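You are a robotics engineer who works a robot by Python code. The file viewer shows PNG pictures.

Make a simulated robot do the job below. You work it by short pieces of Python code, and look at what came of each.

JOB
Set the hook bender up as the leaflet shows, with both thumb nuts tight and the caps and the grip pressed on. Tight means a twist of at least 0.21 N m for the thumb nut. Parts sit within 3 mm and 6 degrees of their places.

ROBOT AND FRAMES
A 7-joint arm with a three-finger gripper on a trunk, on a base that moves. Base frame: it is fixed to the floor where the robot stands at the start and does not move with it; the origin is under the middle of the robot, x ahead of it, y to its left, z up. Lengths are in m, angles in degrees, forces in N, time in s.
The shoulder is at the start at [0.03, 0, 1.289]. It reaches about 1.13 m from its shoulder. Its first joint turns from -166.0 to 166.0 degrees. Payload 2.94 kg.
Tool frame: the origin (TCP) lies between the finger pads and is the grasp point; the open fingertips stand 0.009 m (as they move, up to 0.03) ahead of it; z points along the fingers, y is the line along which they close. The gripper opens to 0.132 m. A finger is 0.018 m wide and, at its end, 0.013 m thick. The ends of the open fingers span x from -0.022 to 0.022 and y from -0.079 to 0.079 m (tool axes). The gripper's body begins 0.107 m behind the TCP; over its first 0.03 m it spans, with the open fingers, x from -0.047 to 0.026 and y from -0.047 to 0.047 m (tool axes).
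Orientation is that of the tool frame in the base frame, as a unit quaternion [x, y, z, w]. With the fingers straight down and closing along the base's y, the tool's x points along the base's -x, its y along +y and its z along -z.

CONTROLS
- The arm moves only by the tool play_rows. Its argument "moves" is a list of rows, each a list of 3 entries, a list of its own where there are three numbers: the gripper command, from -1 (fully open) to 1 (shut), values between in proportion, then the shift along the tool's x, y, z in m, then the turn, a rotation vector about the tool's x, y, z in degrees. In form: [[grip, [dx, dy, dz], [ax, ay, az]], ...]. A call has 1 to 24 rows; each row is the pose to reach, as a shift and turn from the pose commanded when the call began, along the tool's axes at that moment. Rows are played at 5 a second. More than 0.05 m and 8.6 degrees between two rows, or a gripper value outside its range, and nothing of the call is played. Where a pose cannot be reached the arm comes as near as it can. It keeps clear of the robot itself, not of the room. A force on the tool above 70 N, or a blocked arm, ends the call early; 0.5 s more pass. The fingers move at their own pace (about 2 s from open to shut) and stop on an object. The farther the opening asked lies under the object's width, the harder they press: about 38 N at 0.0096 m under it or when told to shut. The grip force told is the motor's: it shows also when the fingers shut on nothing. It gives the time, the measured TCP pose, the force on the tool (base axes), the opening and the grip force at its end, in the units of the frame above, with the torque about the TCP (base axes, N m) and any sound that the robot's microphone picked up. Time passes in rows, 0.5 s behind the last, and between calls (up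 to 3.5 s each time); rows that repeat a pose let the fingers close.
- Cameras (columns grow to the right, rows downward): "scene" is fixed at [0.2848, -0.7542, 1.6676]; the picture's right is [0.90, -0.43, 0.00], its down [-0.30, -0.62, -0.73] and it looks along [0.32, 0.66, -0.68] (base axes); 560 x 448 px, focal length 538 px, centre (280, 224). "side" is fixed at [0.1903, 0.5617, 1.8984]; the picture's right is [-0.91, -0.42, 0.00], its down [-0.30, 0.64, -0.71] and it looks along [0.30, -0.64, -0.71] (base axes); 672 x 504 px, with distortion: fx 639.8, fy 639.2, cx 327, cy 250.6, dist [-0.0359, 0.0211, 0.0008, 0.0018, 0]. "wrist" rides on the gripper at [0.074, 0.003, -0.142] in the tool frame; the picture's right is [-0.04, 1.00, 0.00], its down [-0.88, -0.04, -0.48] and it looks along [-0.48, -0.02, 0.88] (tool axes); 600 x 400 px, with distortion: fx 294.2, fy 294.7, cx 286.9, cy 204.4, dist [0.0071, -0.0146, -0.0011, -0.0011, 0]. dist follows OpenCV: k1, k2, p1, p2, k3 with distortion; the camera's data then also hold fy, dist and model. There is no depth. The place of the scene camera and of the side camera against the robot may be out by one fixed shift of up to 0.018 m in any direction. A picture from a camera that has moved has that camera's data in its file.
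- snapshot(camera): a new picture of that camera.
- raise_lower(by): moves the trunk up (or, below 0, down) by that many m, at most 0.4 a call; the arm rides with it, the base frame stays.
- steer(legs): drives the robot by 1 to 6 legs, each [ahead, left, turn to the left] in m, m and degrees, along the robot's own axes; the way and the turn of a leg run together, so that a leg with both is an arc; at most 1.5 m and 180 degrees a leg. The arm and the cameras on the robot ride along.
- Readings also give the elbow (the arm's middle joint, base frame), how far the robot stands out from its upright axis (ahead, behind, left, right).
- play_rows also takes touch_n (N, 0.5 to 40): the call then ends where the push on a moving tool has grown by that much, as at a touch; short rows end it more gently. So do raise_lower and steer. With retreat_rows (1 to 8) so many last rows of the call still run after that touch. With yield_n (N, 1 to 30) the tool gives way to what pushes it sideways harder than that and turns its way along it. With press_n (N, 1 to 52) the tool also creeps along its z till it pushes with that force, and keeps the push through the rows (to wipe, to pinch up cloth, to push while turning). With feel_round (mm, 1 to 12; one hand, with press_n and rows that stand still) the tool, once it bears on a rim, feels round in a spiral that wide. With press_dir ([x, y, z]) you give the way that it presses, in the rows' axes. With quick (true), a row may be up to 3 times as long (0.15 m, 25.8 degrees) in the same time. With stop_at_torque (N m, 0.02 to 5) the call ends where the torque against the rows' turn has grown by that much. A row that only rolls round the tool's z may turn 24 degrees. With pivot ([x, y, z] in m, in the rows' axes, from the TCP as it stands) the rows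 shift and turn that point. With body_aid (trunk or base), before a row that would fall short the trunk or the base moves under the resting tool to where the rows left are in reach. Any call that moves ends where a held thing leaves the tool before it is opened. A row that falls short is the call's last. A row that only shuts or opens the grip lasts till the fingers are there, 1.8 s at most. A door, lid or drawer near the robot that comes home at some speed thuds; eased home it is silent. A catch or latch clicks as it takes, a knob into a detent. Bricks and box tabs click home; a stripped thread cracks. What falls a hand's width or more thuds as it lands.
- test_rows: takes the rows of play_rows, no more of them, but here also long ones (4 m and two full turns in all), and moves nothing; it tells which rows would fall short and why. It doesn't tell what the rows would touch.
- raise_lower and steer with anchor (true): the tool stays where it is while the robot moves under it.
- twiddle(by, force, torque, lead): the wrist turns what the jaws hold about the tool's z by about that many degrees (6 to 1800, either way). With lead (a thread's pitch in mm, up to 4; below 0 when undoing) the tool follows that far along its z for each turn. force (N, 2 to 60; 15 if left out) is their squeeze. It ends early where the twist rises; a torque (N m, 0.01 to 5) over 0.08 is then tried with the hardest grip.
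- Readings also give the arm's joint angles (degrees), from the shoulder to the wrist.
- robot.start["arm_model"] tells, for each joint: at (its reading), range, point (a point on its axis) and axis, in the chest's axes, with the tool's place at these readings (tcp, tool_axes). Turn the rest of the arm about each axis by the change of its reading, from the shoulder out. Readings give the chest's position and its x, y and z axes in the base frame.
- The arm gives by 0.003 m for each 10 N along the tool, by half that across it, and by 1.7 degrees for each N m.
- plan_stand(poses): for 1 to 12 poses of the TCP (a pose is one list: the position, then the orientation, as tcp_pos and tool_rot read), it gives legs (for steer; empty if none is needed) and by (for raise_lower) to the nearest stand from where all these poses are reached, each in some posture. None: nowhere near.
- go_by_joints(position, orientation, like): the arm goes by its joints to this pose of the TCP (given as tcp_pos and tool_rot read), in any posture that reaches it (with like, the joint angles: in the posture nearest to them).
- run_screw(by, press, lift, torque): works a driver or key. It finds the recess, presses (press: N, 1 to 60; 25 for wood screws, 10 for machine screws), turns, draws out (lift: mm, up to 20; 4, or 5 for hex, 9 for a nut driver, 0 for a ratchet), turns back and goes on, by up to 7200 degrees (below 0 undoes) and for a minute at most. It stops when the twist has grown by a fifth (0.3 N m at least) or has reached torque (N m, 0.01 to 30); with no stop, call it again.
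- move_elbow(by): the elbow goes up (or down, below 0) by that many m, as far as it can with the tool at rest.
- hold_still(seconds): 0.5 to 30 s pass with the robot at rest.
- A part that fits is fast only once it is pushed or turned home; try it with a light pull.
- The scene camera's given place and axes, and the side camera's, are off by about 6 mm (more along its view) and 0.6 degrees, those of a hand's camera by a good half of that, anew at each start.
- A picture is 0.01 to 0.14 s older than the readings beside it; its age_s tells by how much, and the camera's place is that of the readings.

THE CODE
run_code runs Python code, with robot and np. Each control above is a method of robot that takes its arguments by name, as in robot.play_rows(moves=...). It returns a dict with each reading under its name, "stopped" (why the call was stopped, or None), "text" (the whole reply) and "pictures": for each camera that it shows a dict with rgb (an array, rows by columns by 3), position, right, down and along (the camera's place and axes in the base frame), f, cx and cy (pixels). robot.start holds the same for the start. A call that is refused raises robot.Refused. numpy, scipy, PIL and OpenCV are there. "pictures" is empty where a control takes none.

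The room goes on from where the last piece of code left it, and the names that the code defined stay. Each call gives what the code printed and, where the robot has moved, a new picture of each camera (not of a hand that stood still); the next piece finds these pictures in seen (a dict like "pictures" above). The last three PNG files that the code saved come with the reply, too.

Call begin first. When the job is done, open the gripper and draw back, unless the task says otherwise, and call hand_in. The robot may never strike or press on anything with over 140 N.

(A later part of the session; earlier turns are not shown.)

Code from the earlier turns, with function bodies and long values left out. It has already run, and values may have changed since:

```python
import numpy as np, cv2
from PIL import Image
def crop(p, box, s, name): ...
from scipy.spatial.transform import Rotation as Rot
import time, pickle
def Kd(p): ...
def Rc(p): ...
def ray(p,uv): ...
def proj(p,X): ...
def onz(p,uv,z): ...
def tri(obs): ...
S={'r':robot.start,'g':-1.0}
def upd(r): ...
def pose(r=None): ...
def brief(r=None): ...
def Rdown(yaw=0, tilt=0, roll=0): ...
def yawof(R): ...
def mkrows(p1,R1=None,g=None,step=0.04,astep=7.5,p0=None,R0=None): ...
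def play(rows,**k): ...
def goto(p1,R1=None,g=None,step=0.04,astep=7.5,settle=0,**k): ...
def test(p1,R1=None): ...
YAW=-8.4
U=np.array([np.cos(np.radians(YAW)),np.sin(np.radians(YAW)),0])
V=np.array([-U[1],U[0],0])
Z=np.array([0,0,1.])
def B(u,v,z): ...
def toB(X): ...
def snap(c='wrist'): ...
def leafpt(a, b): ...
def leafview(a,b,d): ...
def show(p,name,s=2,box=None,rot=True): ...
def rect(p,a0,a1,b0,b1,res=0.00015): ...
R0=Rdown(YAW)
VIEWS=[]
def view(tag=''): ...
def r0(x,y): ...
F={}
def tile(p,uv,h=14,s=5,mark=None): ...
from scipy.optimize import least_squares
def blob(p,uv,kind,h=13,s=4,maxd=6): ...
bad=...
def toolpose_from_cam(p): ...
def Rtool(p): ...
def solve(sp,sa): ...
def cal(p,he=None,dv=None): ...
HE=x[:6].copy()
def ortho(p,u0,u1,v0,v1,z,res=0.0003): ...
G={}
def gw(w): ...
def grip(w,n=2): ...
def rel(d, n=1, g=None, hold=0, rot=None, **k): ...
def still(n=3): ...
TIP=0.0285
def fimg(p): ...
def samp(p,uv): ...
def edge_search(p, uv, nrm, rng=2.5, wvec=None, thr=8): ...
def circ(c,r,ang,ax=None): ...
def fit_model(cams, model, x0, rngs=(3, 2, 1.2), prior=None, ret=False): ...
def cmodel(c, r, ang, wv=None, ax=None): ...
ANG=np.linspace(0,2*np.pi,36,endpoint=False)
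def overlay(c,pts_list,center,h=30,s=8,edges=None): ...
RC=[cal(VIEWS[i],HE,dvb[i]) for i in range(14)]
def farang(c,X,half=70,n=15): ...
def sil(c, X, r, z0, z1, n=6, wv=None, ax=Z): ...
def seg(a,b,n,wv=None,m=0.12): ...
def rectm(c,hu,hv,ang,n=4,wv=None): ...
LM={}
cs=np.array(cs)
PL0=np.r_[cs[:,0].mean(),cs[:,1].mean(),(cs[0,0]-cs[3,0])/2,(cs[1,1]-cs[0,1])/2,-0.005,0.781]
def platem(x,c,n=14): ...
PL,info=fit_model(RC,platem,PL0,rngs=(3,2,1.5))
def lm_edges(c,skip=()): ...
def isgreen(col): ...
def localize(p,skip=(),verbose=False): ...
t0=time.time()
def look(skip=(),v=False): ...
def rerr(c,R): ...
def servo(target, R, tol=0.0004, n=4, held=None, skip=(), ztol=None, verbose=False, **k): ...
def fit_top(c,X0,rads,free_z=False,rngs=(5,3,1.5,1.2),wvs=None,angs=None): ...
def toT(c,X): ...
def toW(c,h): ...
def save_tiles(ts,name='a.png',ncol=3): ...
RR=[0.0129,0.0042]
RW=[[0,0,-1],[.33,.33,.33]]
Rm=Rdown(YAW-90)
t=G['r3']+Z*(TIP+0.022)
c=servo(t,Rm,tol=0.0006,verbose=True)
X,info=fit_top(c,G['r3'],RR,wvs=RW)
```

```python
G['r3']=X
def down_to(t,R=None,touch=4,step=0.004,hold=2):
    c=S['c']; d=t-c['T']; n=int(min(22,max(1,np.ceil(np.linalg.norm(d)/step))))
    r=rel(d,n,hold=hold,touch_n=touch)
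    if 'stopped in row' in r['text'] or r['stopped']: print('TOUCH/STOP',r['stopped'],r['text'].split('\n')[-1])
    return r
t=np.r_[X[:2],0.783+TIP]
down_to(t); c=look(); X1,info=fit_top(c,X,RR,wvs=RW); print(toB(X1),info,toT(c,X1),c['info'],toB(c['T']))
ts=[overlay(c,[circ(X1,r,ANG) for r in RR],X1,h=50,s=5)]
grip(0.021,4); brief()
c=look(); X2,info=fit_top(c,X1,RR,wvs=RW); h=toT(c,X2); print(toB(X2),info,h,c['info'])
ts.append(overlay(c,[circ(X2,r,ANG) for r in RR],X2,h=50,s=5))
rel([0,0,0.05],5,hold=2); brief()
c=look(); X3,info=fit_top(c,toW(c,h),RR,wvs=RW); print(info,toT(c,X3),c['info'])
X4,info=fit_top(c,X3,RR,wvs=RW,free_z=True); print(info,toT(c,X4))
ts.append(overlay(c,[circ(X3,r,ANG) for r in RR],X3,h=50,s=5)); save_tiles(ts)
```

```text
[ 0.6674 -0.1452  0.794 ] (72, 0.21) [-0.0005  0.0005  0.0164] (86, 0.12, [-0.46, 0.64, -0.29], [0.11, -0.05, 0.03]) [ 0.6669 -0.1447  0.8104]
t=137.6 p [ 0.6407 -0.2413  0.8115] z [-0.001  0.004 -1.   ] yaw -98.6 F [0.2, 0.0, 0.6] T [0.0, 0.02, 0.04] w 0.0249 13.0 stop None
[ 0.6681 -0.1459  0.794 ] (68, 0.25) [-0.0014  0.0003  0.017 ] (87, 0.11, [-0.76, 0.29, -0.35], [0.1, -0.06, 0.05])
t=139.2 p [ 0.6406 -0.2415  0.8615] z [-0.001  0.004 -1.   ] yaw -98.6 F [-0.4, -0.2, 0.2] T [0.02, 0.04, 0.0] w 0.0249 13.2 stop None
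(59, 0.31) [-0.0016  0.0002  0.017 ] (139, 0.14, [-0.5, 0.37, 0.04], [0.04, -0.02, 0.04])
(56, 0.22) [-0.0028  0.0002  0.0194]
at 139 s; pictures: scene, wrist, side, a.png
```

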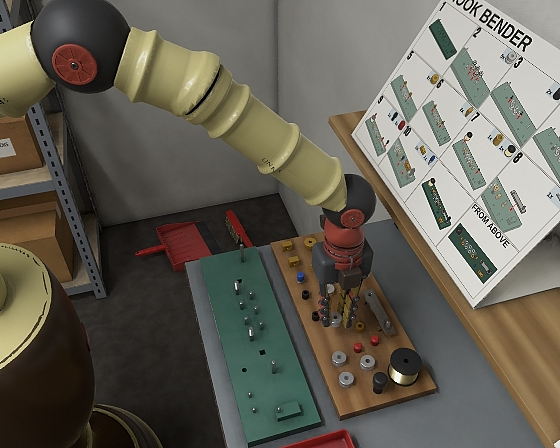

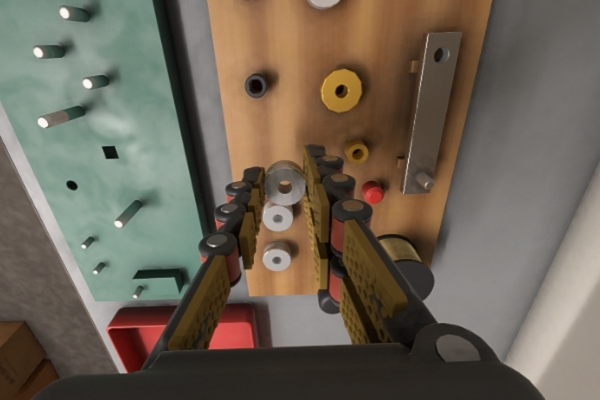

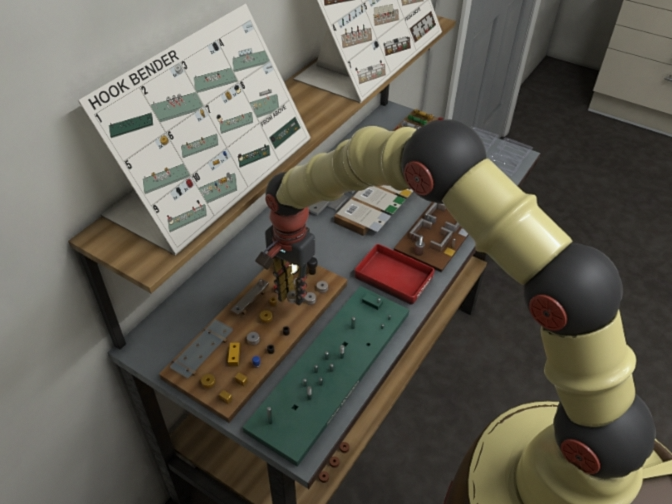

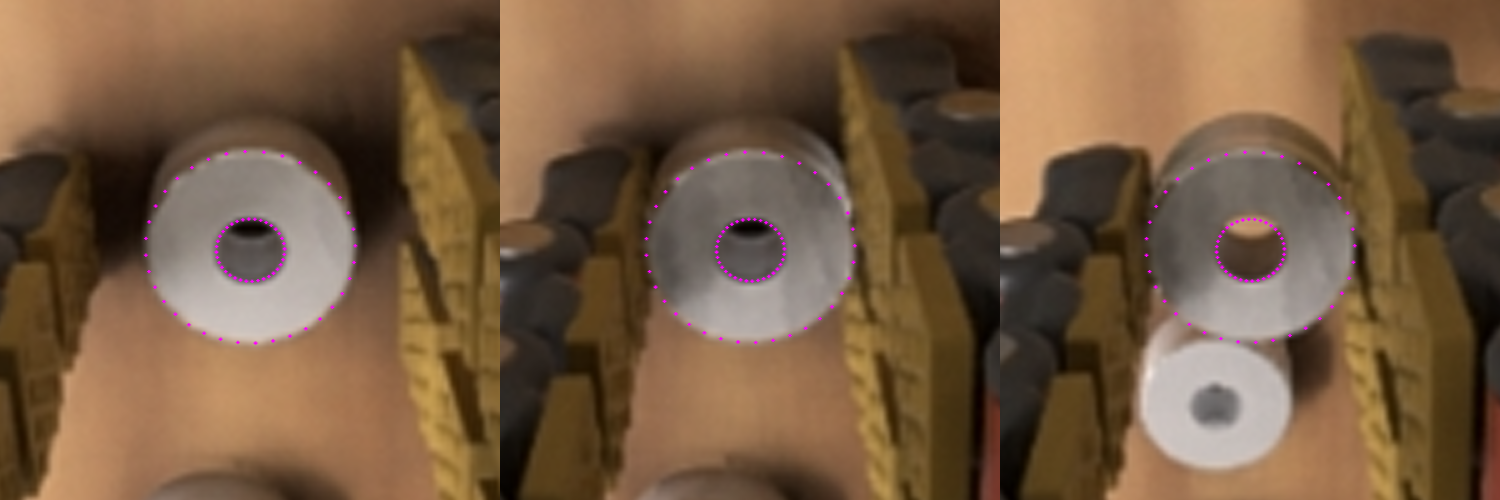

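```python
h=toT(c,X3)
pin=LM['b2'][1]
t=pin+Z*(0.014+0.004)
goto(B(0.60,-0.09,0.88),Rm); goto(t-Rm.apply(h)+Z*0.03,Rm); goto(t-Rm.apply(h),Rm,step=0.01,settle=2)
c=servo(t,Rm,tol=0.00035,n=6,held=h,skip=('b2',),ztol=0.0012,verbose=True)
X3,info=fit_top(c,toW(c,h),RR,wvs=RW,rngs=(2,1.5)); print(info,toT(c,X3),(toB(X3-pin)*1000).round(2))
save_tiles([overlay(c,[circ(X3,r,ANG) for r in RR]+[circ(pin,0.003,ANG)],X3,h=70,s=6)])
```

```text
servo [0.37 0.13 1.98] [-0.01  0.18  0.04] (106, 0.14, [-0.38, -0.0, 0.61], [-0.01, -0.01, 0.05])
  servo [ 0.24 -0.35 -0.37] [0.01 0.18 0.01] (110, 0.14, [-0.19, 0.62, -0.26], [0.02, -0.02, 0.01])
  servo [ 0.23 -0.3  -0.26] [0.02 0.17 0.01] (110, 0.16, [-0.18, 0.65, -0.31], [0.01, -0.02, 0.01])
  servo [0.57 0.33 0.51] [-0.    0.18  0.  ] (110, 0.14, [-0.63, 0.99, 0.97], [0.03, 0.01, 0.03])
  servo [-0.43  0.18  0.06] [0.02 0.2  0.05] (100, 0.16, [0.27, 0.01, -0.39], [0.02, -0.04, -0.0])
  servo [-0.35 -0.13 -0.3 ] [0.02 0.2  0.03] (102, 0.18, [0.33, 0.07, -0.34], [0.01, -0.03, 0.01])
  servo [ 1.06 -0.37  0.31] [0.   0.19 0.02] (116, 0.17, [-0.21, -0.01, -0.23], [-0.02, -0.01, 0.01])
servo end 6 [ 1.06 -0.37  0.31] [0.   0.19 0.02] (116, 0.17, [-0.21, -0.01, -0.23], [-0.02, -0.01, 0.01])
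(70, 0.3) [-0.0008  0.0005  0.017 ] [-0.78  1.19 17.69]
at 148 s; pictures: scene, wrist, side, a.png
```

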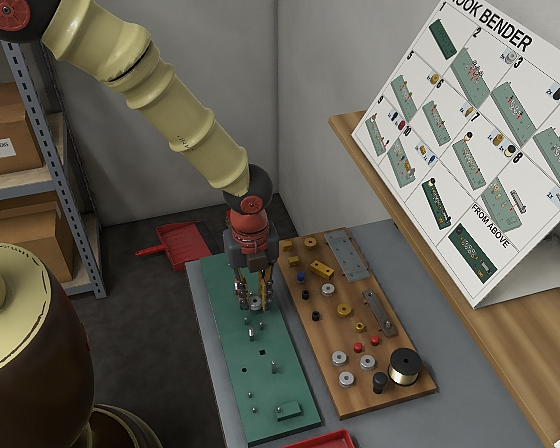

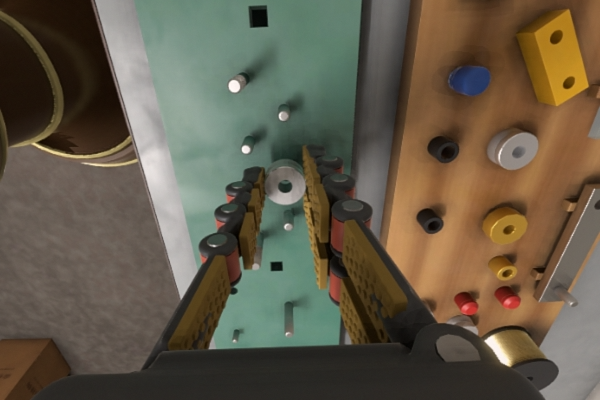

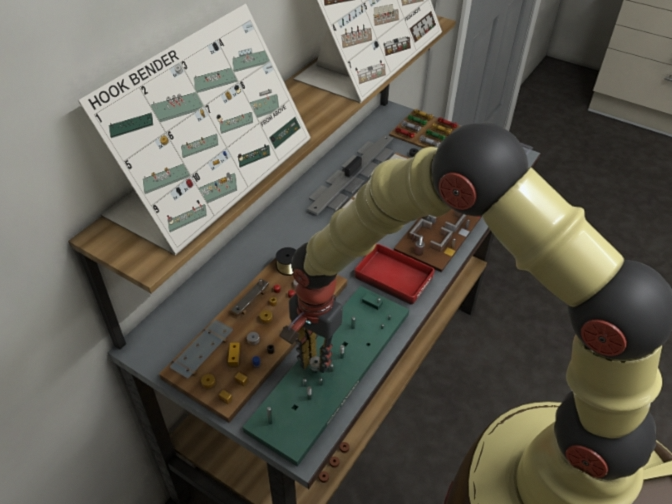

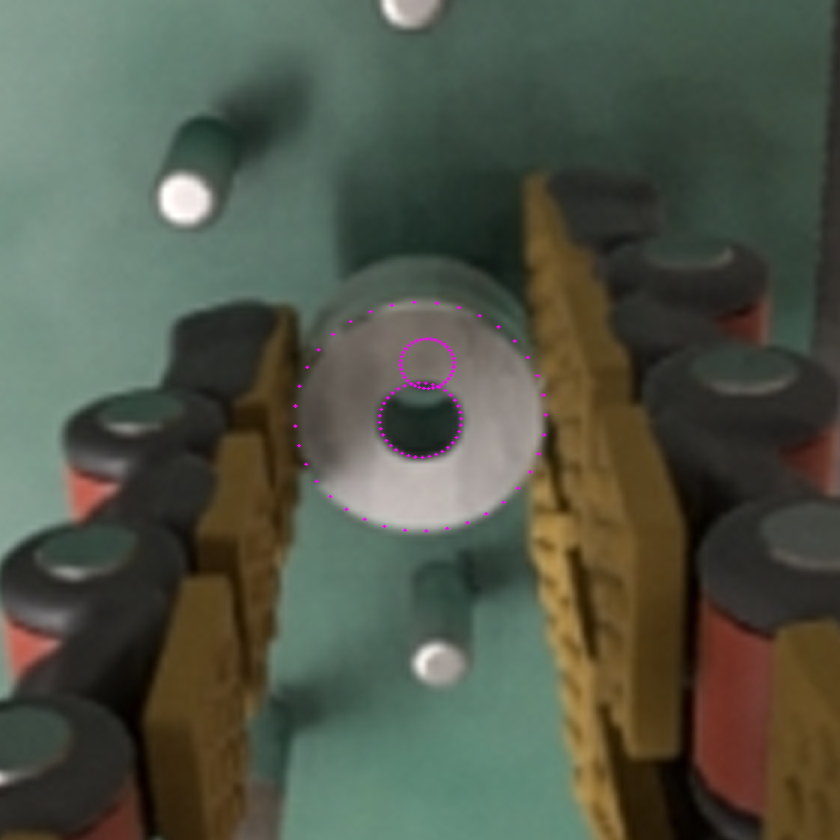

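```python
n=len(VIEWS); ts=[]
for i in (n-9,n-8,n-7,n-1):
    cc=cal(VIEWS[i]); 
    t_=tile(cc,np.array([285,185.]),30,7).copy()
    for hh,col in (([-0.0015,0.0003,0.017],(255,0,255)),([-0.0008,0.0005,0.017],(0,255,0))):
        for r in RR:
            for m in proj(cc,circ(toW(cc,np.array(hh)),r,ANG[::2])): cv2.circle(t_,tuple(np.round((m-[285,185]+30)*7*16).astype(int).tolist()),16,col,-1,cv2.LINE_AA,4)
    ts.append(t_)
save_tiles(ts,ncol=4)
```

```text
at 148 s; pictures: a.png
```

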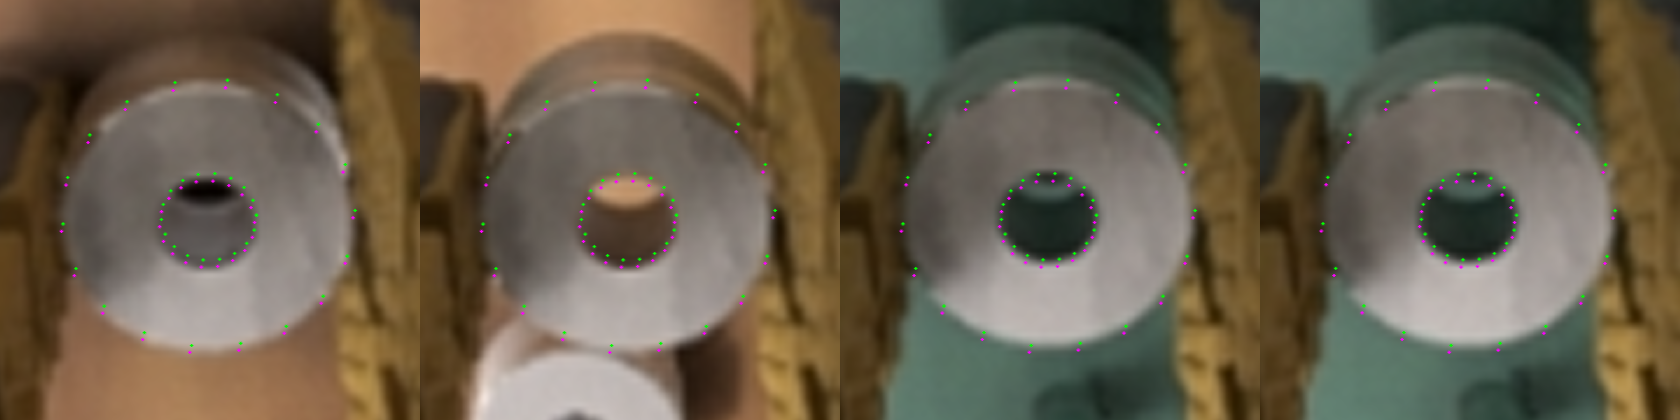

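```python
def servo2(target,R,h,refit=None,tol=0.00045,n=6,skip=(),ztol=0.0012,gain=0.8,verbose=False):
    for i in range(n+1):
        c=look(skip)
        if refit is not None: h=refit(c,h)
        a=rerr(c,R); e=target-toW(c,h)
        if verbose: print('  servo',(toB(e)*1000).round(2),(h*1000).round(2),a.round(2),c['info'][:2])
        if (np.linalg.norm(e[:2])<tol and abs(e[2])<ztol and np.abs(a).max()<0.5) or i==n: break
        g_=gain if np.linalg.norm(e)<0.002 else 1
        if np.abs(a).max()<0.3: rel(e*g_,1,hold=2)
        else: rel(target-R.apply(h)-c['T'],1,hold=2,rot=a)
    print('servo end',i,(toB(e)*1000).round(2),'h',(h*1000).round(2),a.round(2),c['info'][:2])
    return c,h
def refit_roller(c,h):
    X,info=fit_top(c,toW(c,h),RR,wvs=RW,rngs=(2.5,1.5,1.2)); return toT(c,X)
def lower(dz,touch=6,step=0.0015):
    n=int(min(22,max(1,np.ceil(dz/step))))
    r=rel([0,0,-dz],n,hold=2,touch_n=touch)
    st='stopped in row' in r['text']
    print('lower',round(dz*1000,1),'touch' if st else 'free','z',r['tcp_pos'][2],'F',r.get('mean force',r['wrist_force']),'T',r['wrist_torque'],'w',r['gripper_width'],[l for l in r['text'].split('\n') if 'sound' in l or 'heard' in l or 'click' in l],r['stopped'])
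    return st
c,h=servo2(t,Rm,h,refit_roller,skip=('b2',),verbose=True)
st=lower(0.008)
c=look(('b2',)); h=refit_roller(c,h); print((toB(toW(c,h)-pin)*1000).round(2),h)
save_tiles([overlay(c,[circ(pin,0.003,ANG)],toW(c,h),h=70,s=6)])
```

```text
servo [ 0.77 -1.2   0.34] [-0.76  0.48 17.01] [0.01 0.2  0.02] (116, 0.15)
  servo [ 0.2  -0.01  0.01] [-0.78  0.46 17.01] [-0.03  0.17  0.02] (113, 0.15)
servo end 1 [ 0.2  -0.01  0.01] h [-0.78  0.46 17.01] [-0.03  0.17  0.02] (113, 0.15)
lower 8.0 free z 0.8283 F [0.2, -0.24, -0.59] T [-0.02, 0.01, -0.01] w 0.0249 [] None
[ 0.04 -0.73 10.46] [-0.0008  0.0005  0.017 ]
at 151 s; pictures: scene, wrist, side, a.png
```

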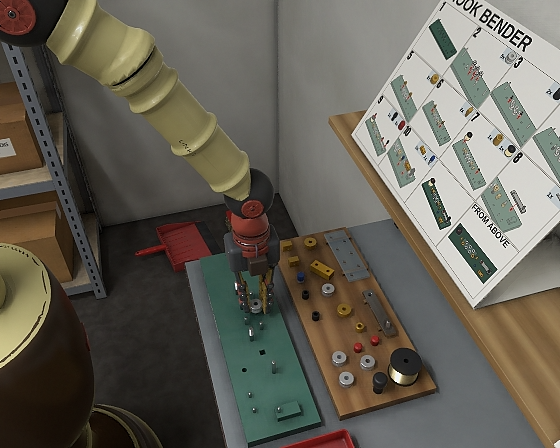

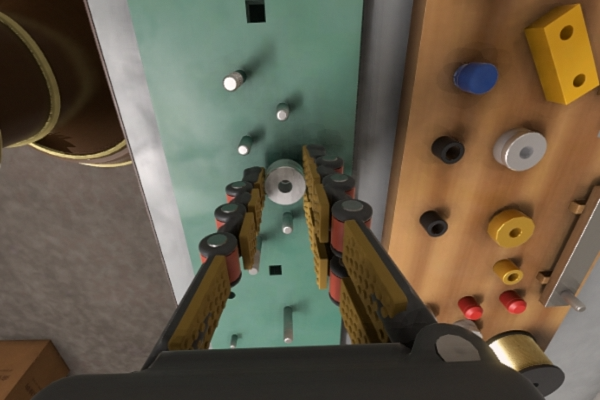

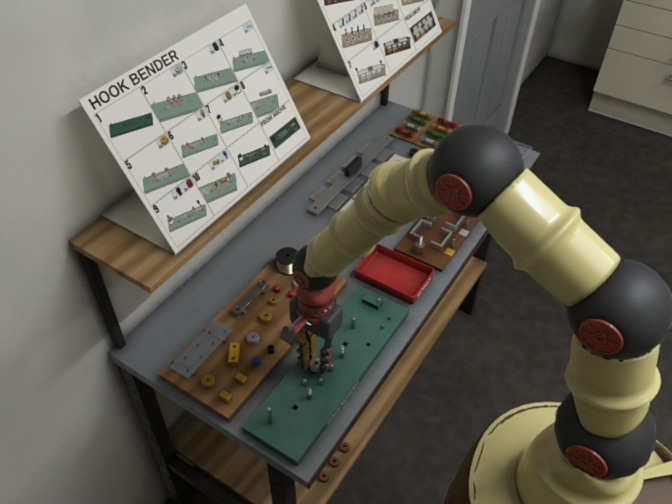

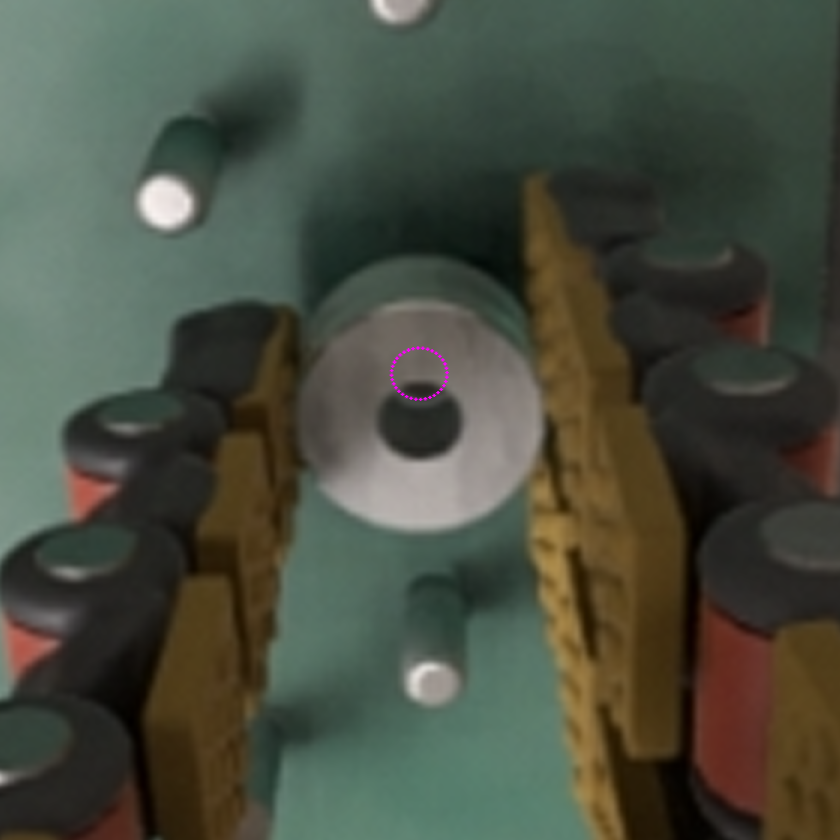

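```python
rel([*(-(toW(c,h)-pin)[:2]*0.6),0],1)
st=lower(0.019,touch=5)
c=look(('b2',)); h=refit_roller(c,h); print(toB(toW(c,h)),h)
grip(0.034,3); rel([0,0,0.04],4,hold=2)
c=look(('b2',)); X,info=fit_top(c,np.r_[pin[:2],0.795],RR[:1],wvs=RW[:1]); print((toB(X-pin)*1000).round(2),info)
save_tiles([overlay(c,[circ(X,RR[0],ANG),circ(pin,0.003,ANG)],X,h=70,s=6)])
```

```text
lower 19.0 touch z 0.81 F [0.6, -1.5, -0.3] T [-0.04, -0.02, 0.06] w 0.0249 [] stopped in row 14: the force on the tool changed by as much as was asked; the commanded pose now lies on the row's line, as far along as the tool got
[ 0.5416 -0.0451  0.7942] [-0.0006  0.0005  0.017 ]
[ 0.21  0.82 -5.76] (36, 0.1)
at 157 s; pictures: scene, wrist, side, a.png
```

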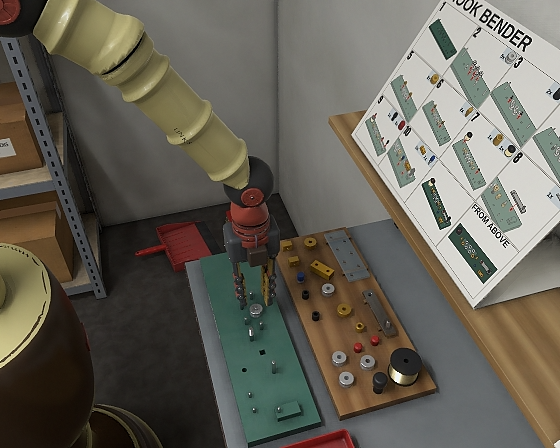

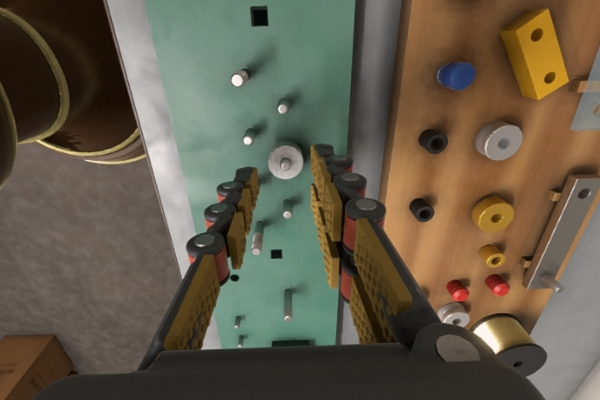

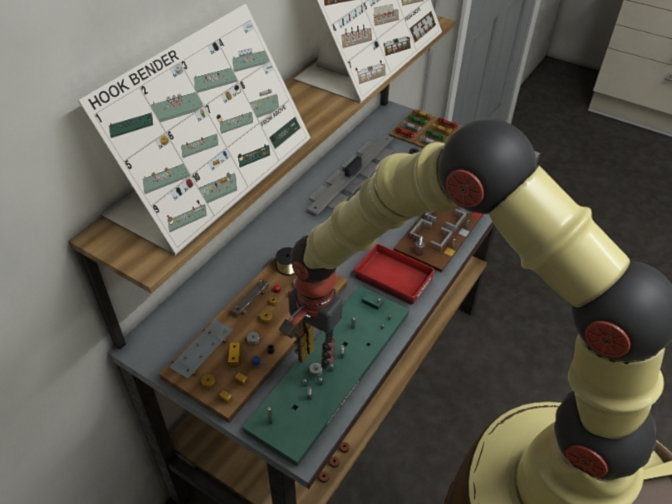

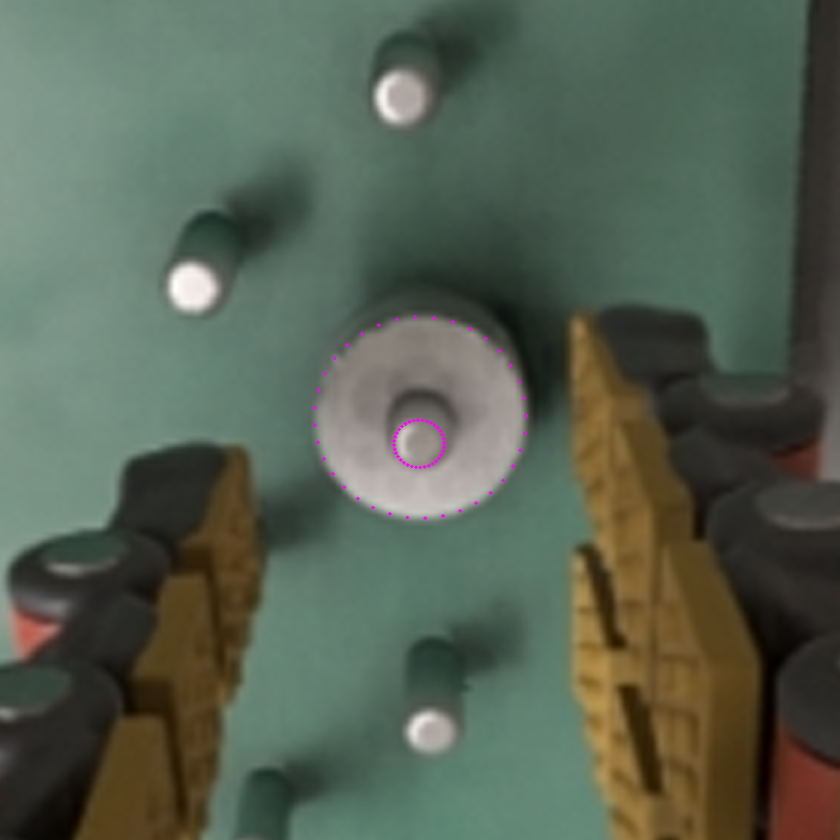

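```python
OBJ={k:(toB(G[k])[:2],r,G[k][2]) for k,r in [('r1',.013),('r2',.013),('r4',.013),('r5',.013),('sp1',.007),('sp2',.007),('n1',.014),('n2',.014),('bush',.0075),('c1',.0075),('c2',.0075),('grip',.012),('spl',.028),('blue',.007),('g1',.012),('g2',.012),('yb1',.0135),('yb2',.0135)]}
OBJ['ybm']=(toB((G['yb1']+G['yb2'])/2)[:2],0.011,0.797)
for i,v_ in enumerate(np.linspace(-0.078,-0.165,8)): OBJ['lv%d'%i]=(np.array([0.775,v_]),0.0125,0.797)
OBJ['lvp']=(toB(G['lvp'])[:2],0.004,0.814)
for i,v_ in enumerate(np.linspace(-0.02,0.107,12)): OBJ['cv%d'%i]=(np.array([0.757,v_]),0.013,0.797)
for k,(kind,X,r) in LM.items():
    if kind=='pin': OBJ['P'+k]=(toB(X)[:2],r+0.001,X[2])
OBJ['Rb2']=(toB(pin)[:2],0.013,0.7945)
def fingerpts(w):
    pts=[]
    for sg,xs in ((1,np.r_[np.linspace(-0.022,-0.004,7),np.linspace(0.004,0.022,7)]),(-1,np.linspace(-0.009,0.009,7))):
        for dz,th in ((0,0.013),(0.006,0.014),(0.012,0.016),(0.018,0.021),(0.026,0.021),(0.036,0.022),(0.046,0.022)):
            for x_ in xs:
                for y_ in np.linspace(0,th,5): pts.append([x_,sg*(w/2+y_),TIP-dz])
    return np.array(pts)
def clearance(T,R,w,ignore=()):
    Pw=T+R.apply(fingerpts(w)); Pb=np.c_[Pw@U,Pw@V,Pw[:,2]]; best=(1,None)
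    for k,(cc,r,zt) in OBJ.items():
        if k in ignore: continue
        d=np.maximum(np.linalg.norm(Pb[:,:2]-cc,axis=1)-r,Pb[:,2]-zt).min()
        if d<best[0]: best=(d,k)
    return round(best[0]*1000,1),best[1],round((Pb[:,2].min()-0.7805)*1000,1)
def ballgap(T,R):
    b=toB(T-R.apply([0,0,0.268])); du=max(0.75-b[0],0); dv_=max(b[1]-0.143,0); dz=max(1.075-b[2],b[2]-1.092,0)
    return round((np.linalg.norm([du,dv_,dz])-0.042)*1000,1)
def Rt(yaw,lean=0,leanv=0):
    # yaw from the bench's axes; lean>0: wrist toward the robot; leanv>0: wrist toward the left
    return Rot.from_rotvec(-V*np.radians(lean))*Rot.from_rotvec(-U*np.radians(leanv))*Rdown(YAW+yaw)
print(toB(Rt(0,10).apply([0,0,1])),toB(Rt(0,0,10).apply([0,0,1])))
for k in ['r1','r2','r5','r4']:
    T=np.r_[G[k][:2],0.783+TIP]
    print(k,ballgap(T,Rt(0)),[(y,clearance(T,Rt(y),0.036,(k,))[0]) for y in range(-135,136,15)])
```

```text
[ 0.1736  0.     -0.9848] [-0.     -0.1736 -0.9848]
r1 50.6 [(-135, np.float64(4.4)), (-120, np.float64(6.0)), (-105, np.float64(1.3)), (-90, np.float64(0.5)), (-75, np.float64(6.8)), (-60, np.float64(1.7)), (-45, np.float64(-5.4)), (-30, np.float64(-4.4)), (-15, np.float64(-0.9)), (0, np.float64(-0.4)), (15, np.float64(-2.9)), (30, np.float64(-6.2)), (45, np.float64(-0.7)), (60, np.float64(5.6)), (75, np.float64(5.3)), (90, np.float64(7.0)), (105, np.float64(6.9)), (120, np.float64(6.9)), (135, np.float64(6.8))]
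r2 46.7 [(-135, np.float64(-0.7)), (-120, np.float64(2.2)), (-105, np.float64(-1.3)), (-90, np.float64(1.0)), (-75, np.float64(1.0)), (-60, np.float64(1.5)), (-45, np.float64(-0.9)), (-30, np.float64(0.1)), (-15, np.float64(-0.8)), (0, np.float64(-0.4)), (15, np.float64(-1.1)), (30, np.float64(3.9)), (45, np.float64(4.0)), (60, np.float64(5.0)), (75, np.float64(4.0)), (90, np.float64(1.7)), (105, np.float64(2.9)), (120, np.float64(1.7)), (135, np.float64(-5.4))]
r5 9.3 [(-135, np.float64(4.9)), (-120, np.float64(6.9)), (-105, np.float64(4.0)), (-90, np.float64(5.5)), (-75, np.float64(1.7)), (-60, np.float64(-5.8)), (-45, np.float64(-4.1)), (-30, np.float64(-2.2)), (-15, np.float64(-2.1)), (0, np.float64(-2.7)), (15, np.float64(-6.7)), (30, np.float64(-0.4)), (45, np.float64(3.7)), (60, np.float64(1.5)), (75, np.float64(5.5)), (90, np.float64(5.5)), (105, np.float64(5.0)), (120, np.float64(0.6)), (135, np.float64(-1.0))]
r4 0.5 [(-135, np.float64(-3.4)), (-120, np.float64(-2.4)), (-105, np.float64(-4.2)), (-90, np.float64(-7.2)), (-75, np.float64(-2.1)), (-60, np.float64(3.7)), (-45, np.float64(-1.6)), (-30, np.float64(-6.2)), (-15, np.float64(-5.9)), (0, np.float64(-3.7)), (15, np.float64(-3.9)), (30, np.float64(-6.1)), (45, np.float64(-6.7)), (60, np.float64(-2.5)), (75, np.float64(-2.8)), (90, np.float64(1.0)), (105, np.float64(1.0)), (120, np.float64(6.8)), (135, np.float64(1.8))]
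at 157 s; pictures: none, as the robot has not moved
```

```python
SAFE=0.885
def travel(T,R,zs=SAFE):
    p,Rn=pose()
    if p[2]<zs-0.004: goto(np.r_[p[:2],zs],Rn,step=0.02)
    # turn through yaw 0 rather than the far way round
    y0=(yawof(Rn)-YAW+180)%360-180; y1=(yawof(R)-YAW+180)%360-180
    if abs(y1-y0)>150:
        m=(p+T)/2; mb=toB(m); goto(B(min(mb[0],0.64),mb[1],zs),Rt((y0+y1)/2))
    goto(np.r_[T[:2],max(zs,T[2])],R)
    goto(T,R,step=0.015,settle=2)
def pick_round(k,R,wopen,wclose,tipz,rads,wvs,ztop=None,angs=None,hx=-0.0007,lift=0.05,over=0.012):
    X=G[k].copy()
    if ztop: X[2]=ztop
    zt=R.apply([0,0,1]); depth=TIP-(X[2]-tipz)   # tool z of the part's top centre at the grasp
    hw=np.array([hx,0.0004,depth]); T=X-R.apply(hw)
    print('clear',clearance(T,R,wopen,(k,)),'ball',ballgap(T,R),ballgap(T+Z*0.03,R))
    if abs(S['r']['gripper_width']-wopen)>0.002: grip(wopen,2)
    up=(X[2]-tipz)+over
    travel(T+Z*up,R)
    c=look(); X,info=fit_top(c,X,rads,wvs=wvs,angs=angs); print('seen',toB(X),info); G[k]=X
    c,_=servo2(X+Z*up,R,hw,tol=0.0007,n=3,ztol=0.002)
    r=down_to(X-c['R'].apply(hw))
    if 'stopped in row' in r['text']: raise RuntimeError('touch on the way down')
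    c=look(); X1,info=fit_top(c,X,rads,wvs=wvs,angs=angs,rngs=(3,1.5,1.2)); e=X1-toW(c,hw); print('down',(toB(e)*1000).round(2),info)
    if np.linalg.norm(e[:2])>0.0009 or abs(e[2])>0.0012:
        rel(e*0.8,1,hold=2,touch_n=4); c=look(); X1,info=fit_top(c,X1,rads,wvs=wvs,angs=angs,rngs=(3,1.5,1.2)); print('down',(toB(X1-toW(c,hw))*1000).round(2),info)
    ts=[overlay(c,[circ(X1,r,ANG) for r in rads],X1,h=45,s=5)]
    grip(wclose,4); brief()
    c=look(); X2,info=fit_top(c,X1,rads,wvs=wvs,angs=angs,rngs=(3,1.5,1.2)); h=toT(c,X2); print('held',(h*1000).round(2),info)
    ts.append(overlay(c,[circ(X2,r,ANG) for r in rads],X2,h=45,s=5))
    if lift:
        rel([0,0,lift],5,hold=1); brief()
        c=look(); X3,info=fit_top(c,toW(c,h),rads,wvs=wvs,angs=angs,rngs=(2.5,1.5,1.2)); h=toT(c,X3); print('lifted',(h*1000).round(2),info)
        ts.append(overlay(c,[circ(X3,r,ANG) for r in rads],X3,h=45,s=5))
    OBJ.pop(k,None); S['ts']=ts; save_tiles(ts)
    return h
def place_on(pk,R,h,H,refit,zseat,wopen,free=False,gap=0.004,touch=5,tries=3,up=0.04):
    # H: height of the part; zseat: height its top should get to; free: stop there without a touch
    pin=LM[pk][1]; t=pin+Z*(H+gap)
    travel(t-R.apply(h),R)
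    for a in range(tries):
        c,h=servo2(t,R,h,refit,skip=(pk,))
        st=lower(gap+0.004,touch=touch)
        c=look((pk,)); h=refit(c,h) if refit else h; e=toW(c,h)-pin; print('entered',(toB(e)*1000).round(2))
        if e[2]<H-0.002: break
        rel([0,0,0.004],2,hold=1)
    else: raise RuntimeError('not entered')
    rel([*(-e[:2]*0.6),0],1)
    st=lower(toW(c,h)[2]-zseat+(0 if free else 0.003),touch=touch)
    c=look((pk,)); h=refit(c,h) if refit else h; X=toW(c,h); print('seat',toB(X),(toB(X-pin)*1000).round(2))
    S['ts'].append(overlay(c,[],X,h=45,s=5))
    if X[2]>zseat+0.002: save_tiles(S['ts']); raise RuntimeError('stuck high')
    grip(wopen,3); print([l for l in S['r']['text'].split('\n')[-3:]][-1]); rel([0,0,up],4,hold=2)
    c=look(); S['ts'].append(overlay(c,[circ(pin,0.003,ANG[::2])],np.r_[pin[:2],zseat],h=45,s=5)); save_tiles(S['ts'])
    return c
h=pick_round('r1',Rt(-75),0.036,0.020,0.783,RR,RW)
c=place_on('b3',Rt(-90),h,0.014,refit_roller,0.7945,0.034)
OBJ['Rb3']=(toB(LM['b3'][1])[:2],0.013,0.7945)
```

```text
clear (np.float64(6.5), 'r2', np.float64(2.5)) ball 51.2 52.8
seen [ 0.6563 -0.243   0.794 ] (72, 0.17)
servo end 1 [ 0.31 -0.34 -0.59] h [-0.7  0.4 17.5] [ 0.03 -0.21 -0.03] (57, 0.15)
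down [ 0.13 -0.63  0.52] (70, 0.21)
t=167.3 p [ 0.6127 -0.3368  0.8112] z [-0.006 -0.    -1.   ] yaw -83.4 F [0.1, 0.1, -0.5] T [-0.04, -0.02, -0.01] w 0.0249 14.1 stop None
held [-1.18  0.39 17.12] (70, 0.27)
t=168.9 p [ 0.6131 -0.3352  0.861 ] z [-0.007  0.001 -1.   ] yaw -83.4 F [-0.3, -0.5, 0.1] T [-0.01, 0.01, -0.01] w 0.0249 14.8 stop None
lifted [-1.31  0.51 17.12] (56, 0.34)
servo end 3 [-0.19  0.31 -0.36] h [-1.08  0.55 17.12] [-0.12  0.02 -0.16] (93, 0.18)
lower 8.0 free z 0.8285 F [-0.11, -0.06, -0.29] T [0.03, -0.05, 0.0] w 0.0249 [] None
entered [ 0.14  0.11 11.27]
lower 20.6 touch z 0.8118 F [0.4, -0.8, -0.1] T [-0.01, -0.01, -0.01] w 0.0249 [] stopped in row 14: the force on the tool changed by as much as was asked; the commanded pose now lies on the row's line, as far along as the tool got
seat [ 0.541  -0.0852  0.7939] [-0.1   0.26 -6.9 ]
chest axes: [[1.0, 0.0, -0.0044], [0.0, 1.0, 0.0004], [0.0044, -0.0004, 1.0]]
at 183 s; pictures: scene, wrist, side, a.png
```

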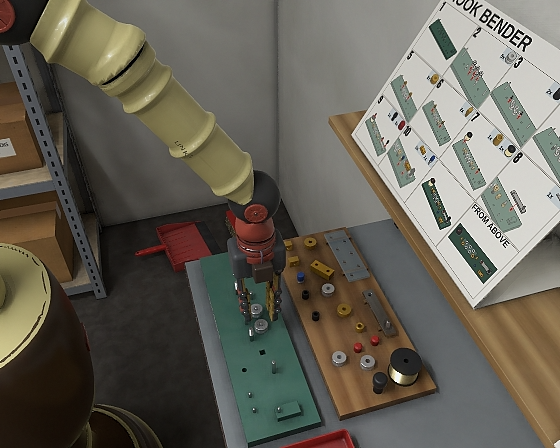

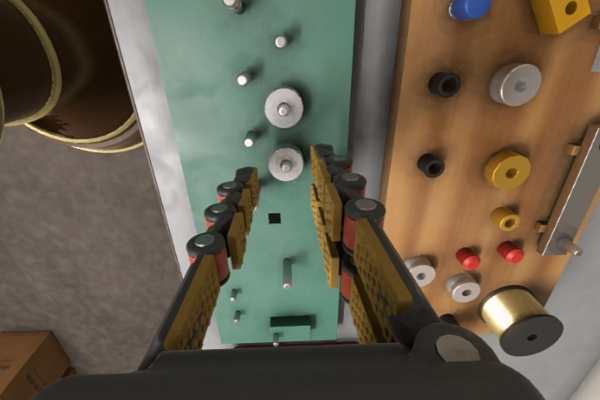

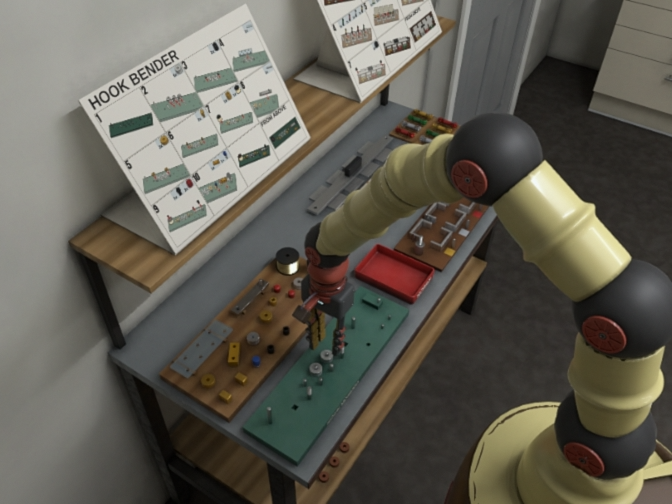

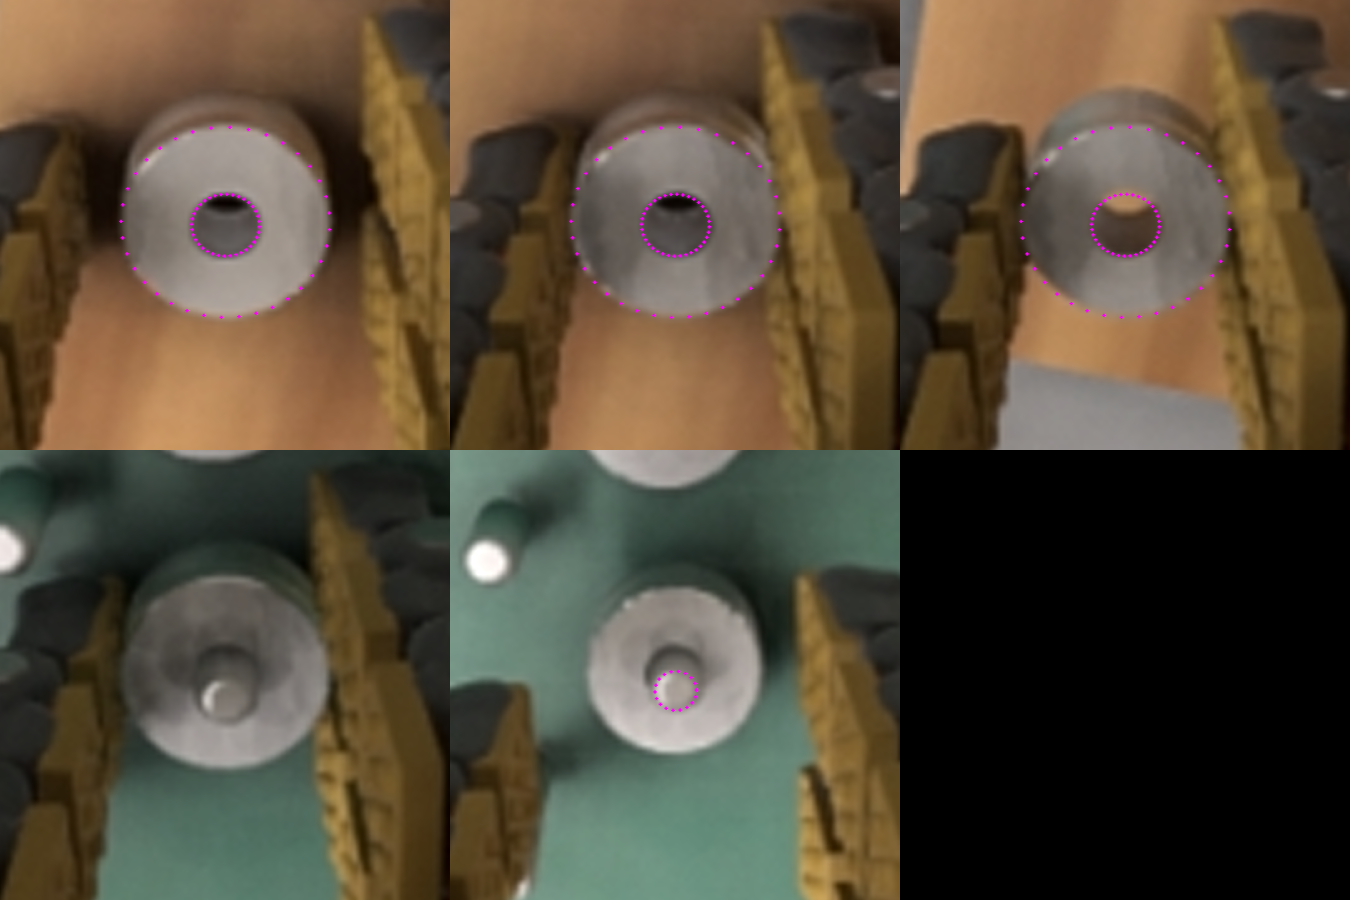

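```python
T=np.r_[G['r2'][:2],0.783+TIP]
cl=[(y,float(clearance(T,Rt(y),0.036,('r2',))[0])) for y in range(-60,61,10)]; print(cl)
y=max(cl,key=lambda a:a[1])[0]
print(clearance(np.r_[LM['b1'][1][:2],0.811],Rt(-90),0.034,('Pb1',)))
h=pick_round('r2',Rt(y),0.036,0.020,0.783,RR,RW)
c=place_on('b1',Rt(-90),h,0.014,refit_roller,0.7945,0.034)
OBJ['Rb1']=(toB(LM['b1'][1])[:2],0.013,0.7945)
for k in ['r5','r4']:
    T=np.r_[G[k][:2],0.786+TIP]
    print(k,ballgap(T,Rt(0)),[(y,float(clearance(T,Rt(y),0.036,(k,))[0])) for y in range(-135,136,15)])
```

```text
[(-60, 1.5), (-50, -0.3), (-40, -2.0), (-30, 1.6), (-20, 6.6), (-10, 10.6), (0, 14.1), (10, 18.5), (20, 13.3), (30, 7.0), (40, 4.9), (50, 3.9), (60, 5.0)]
(np.float64(6.7), 'Pf1', np.float64(2.0))
clear (np.float64(18.9), 'c1', np.float64(2.5)) ball 47.3 49.0
seen [ 0.6604 -0.1985  0.794 ] (71, 0.16)
servo end 1 [ 0.19 -0.52 -0.69] h [-0.7  0.4 17.5] [0.01 0.01 0.03] (1, 0.09)
down [-1.04 -0.51  0.81] (72, 0.19)
down [ 0.18  0.37 -0.69] (72, 0.22)
t=193.5 p [ 0.6245 -0.2938  0.8119] z [ 0.  0. -1.] yaw 1.6 F [0.0, 0.9, -0.1] T [-0.01, -0.01, -0.02] w 0.0247 15.2 stop None
held [-1.    0.43 18.1 ] (68, 0.29)
t=195.7 p [ 0.6243 -0.2915  0.862 ] z [ 0.  0. -1.] yaw 1.6 F [0.4, 0.1, -0.3] T [0.02, 0.02, -0.03] w 0.0247 15.6 stop None
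lifted [-0.98  0.56 18.1 ] (67, 0.23)
servo end 4 [ 0.3  -0.23  0.48] h [-1.06  0.54 18.1 ] [-0.07  0.1  -0.19] (84, 0.12)
lower 8.0 free z 0.8297 F [1.12, -0.55, 0.49] T [0.0, -0.06, -0.02] w 0.0247 [] None
entered [-0.23 -0.61 10.32]
lower 19.8 free z 0.8113 F [0.28, -0.06, 3.19] T [-0.03, 0.05, -0.02] w 0.0247 [] None
seat [ 0.541  -0.0062  0.7936] [-0.46 -0.46 -7.39]
chest axes: [[1.0, 0.0, -0.0045], [0.0, 1.0, -0.0003], [0.0045, 0.0003, 1.0]]
r5 9.3 [(-135, 7.6), (-120, 8.5), (-105, 6.0), (-90, 7.0), (-75, 1.7), (-60, -5.3), (-45, -4.1), (-30, -0.5), (-15, -0.1), (0, -2.7), (15, -5.9), (30, -0.4), (45, 3.7), (60, 2.5), (75, 5.9), (90, 7.2), (105, 5.0), (120, 2.4), (135, 0.3)]
r4 0.5 [(-135, -3.4), (-120, -1.4), (-105, -4.2), (-90, -7.2), (-75, -1.9), (-60, 3.7), (-45, -1.6), (-30, -5.7), (-15, -4.9), (0, -3.3), (15, -3.3), (30, -5.4), (45, -6.7), (60, -1.5), (75, -2.4), (90, 1.7), (105, 10.7), (120, 8.8), (135, 1.8)]
at 213 s; pictures: scene, wrist, side, a.png
```

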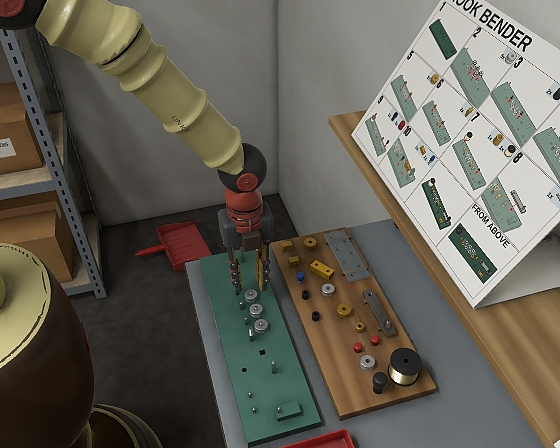

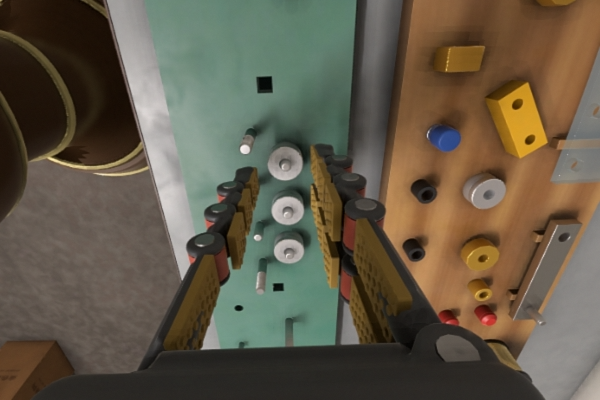

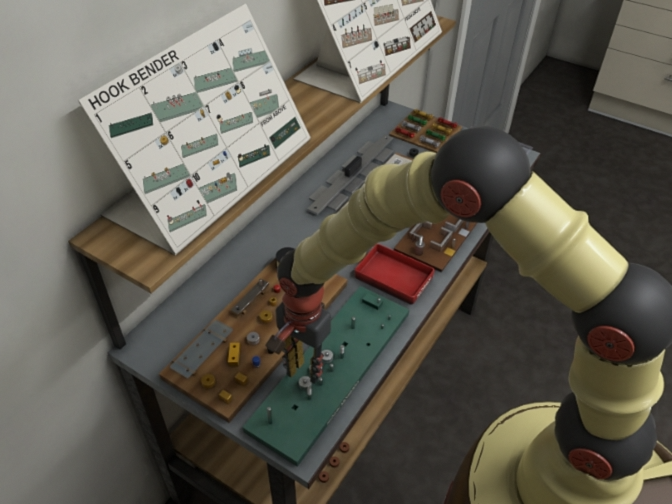

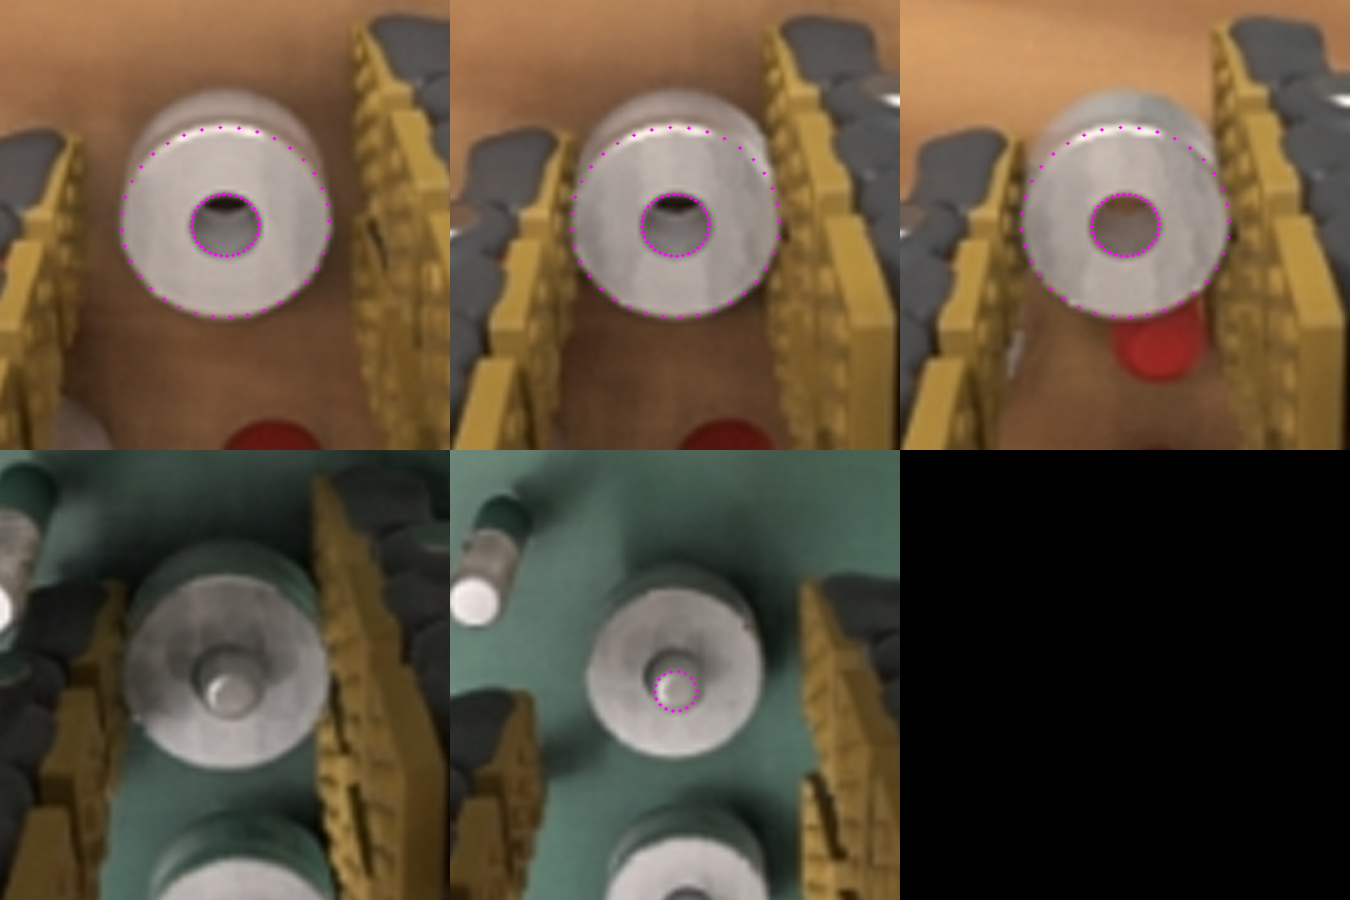

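```python
def look(skip=(),v=False):
    p=view()
    try:
        c=localize(p,skip,v)
        if c['info'][0]<20: raise ValueError
    except ValueError as e:
        c=cal(p); c['info']=(0,0)
    S['c']=c; return c
h=pick_round('r5',Rt(90,1),0.036,0.020,0.7845,RR,RW)
zrel=0.7965+(TIP-h[2]); print('release top z',zrel,clearance(np.r_[LM['f1'][1][:2],0.7965+TIP],Rt(90),0.033,('Pf1',)))
c=place_on('f1',Rt(90),h,0.014,refit_roller,zrel,0.032,free=True)
X,info=fit_top(c,np.r_[LM['f1'][1][:2],0.794],RR[:1],wvs=RW[:1]); print((toB(X-LM['f1'][1])*1000).round(2),info)
OBJ['Rf1']=(toB(LM['f1'][1])[:2],0.013,0.7945)
```

```text
clear (np.float64(6.3), 'sp2', np.float64(3.5)) ball 13.9 17.0
seen [ 0.6981 -0.0372  0.794 ] (70, 0.2)
servo end 2 [ 0.29  0.58 -0.18] h [-0.7  0.4 19. ] [0.17 0.08 0.22] (50, 0.19)
down [ 0.63 -0.28  0.81] (71, 0.21)
t=225.8 p [ 0.685  -0.1381  0.8117] z [ 0.017 -0.004 -1.   ] yaw 81.4 F [-0.4, 0.2, 0.8] T [0.01, 0.01, 0.0] w 0.0247 15.7 stop None
held [-0.2   0.16 18.42] (59, 0.31)
t=227.4 p [ 0.685  -0.1392  0.8633] z [ 0.017 -0.004 -1.   ] yaw 81.4 F [0.3, -0.8, -0.6] T [0.0, -0.01, 0.02] w 0.0247 16.2 stop None
lifted [-0.57  0.09 18.43] (47, 0.27)
release top z 0.8065742400191931 (np.float64(2.0), 'Rb2', np.float64(16.0))
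servo end 2 [ 0.39 -0.18 -0.19] h [-0.21  0.14 18.43] [ 0.11  0.21 -0.13] (67, 0.1)
lower 8.0 free z 0.8296 F [0.1, 0.19, -0.46] T [0.01, 0.02, 0.01] w 0.0247 [] None
entered [ 0.5   0.79 10.4 ]
lower 4.7 free z 0.8253 F [1.79, 0.84, -0.23] T [0.05, -0.07, -0.02] w 0.0247 [] None
seat [ 0.5165 -0.0256  0.8076] [-0.02 -0.11  6.78]
chest axes: [[1.0, 0.0, -0.0042], [0.0, 1.0, -0.0001], [0.0042, 0.0001, 1.0]]
[ 0.3  -0.42 -6.84] (34, 0.15)
at 238 s; pictures: scene, wrist, side, a.png
```

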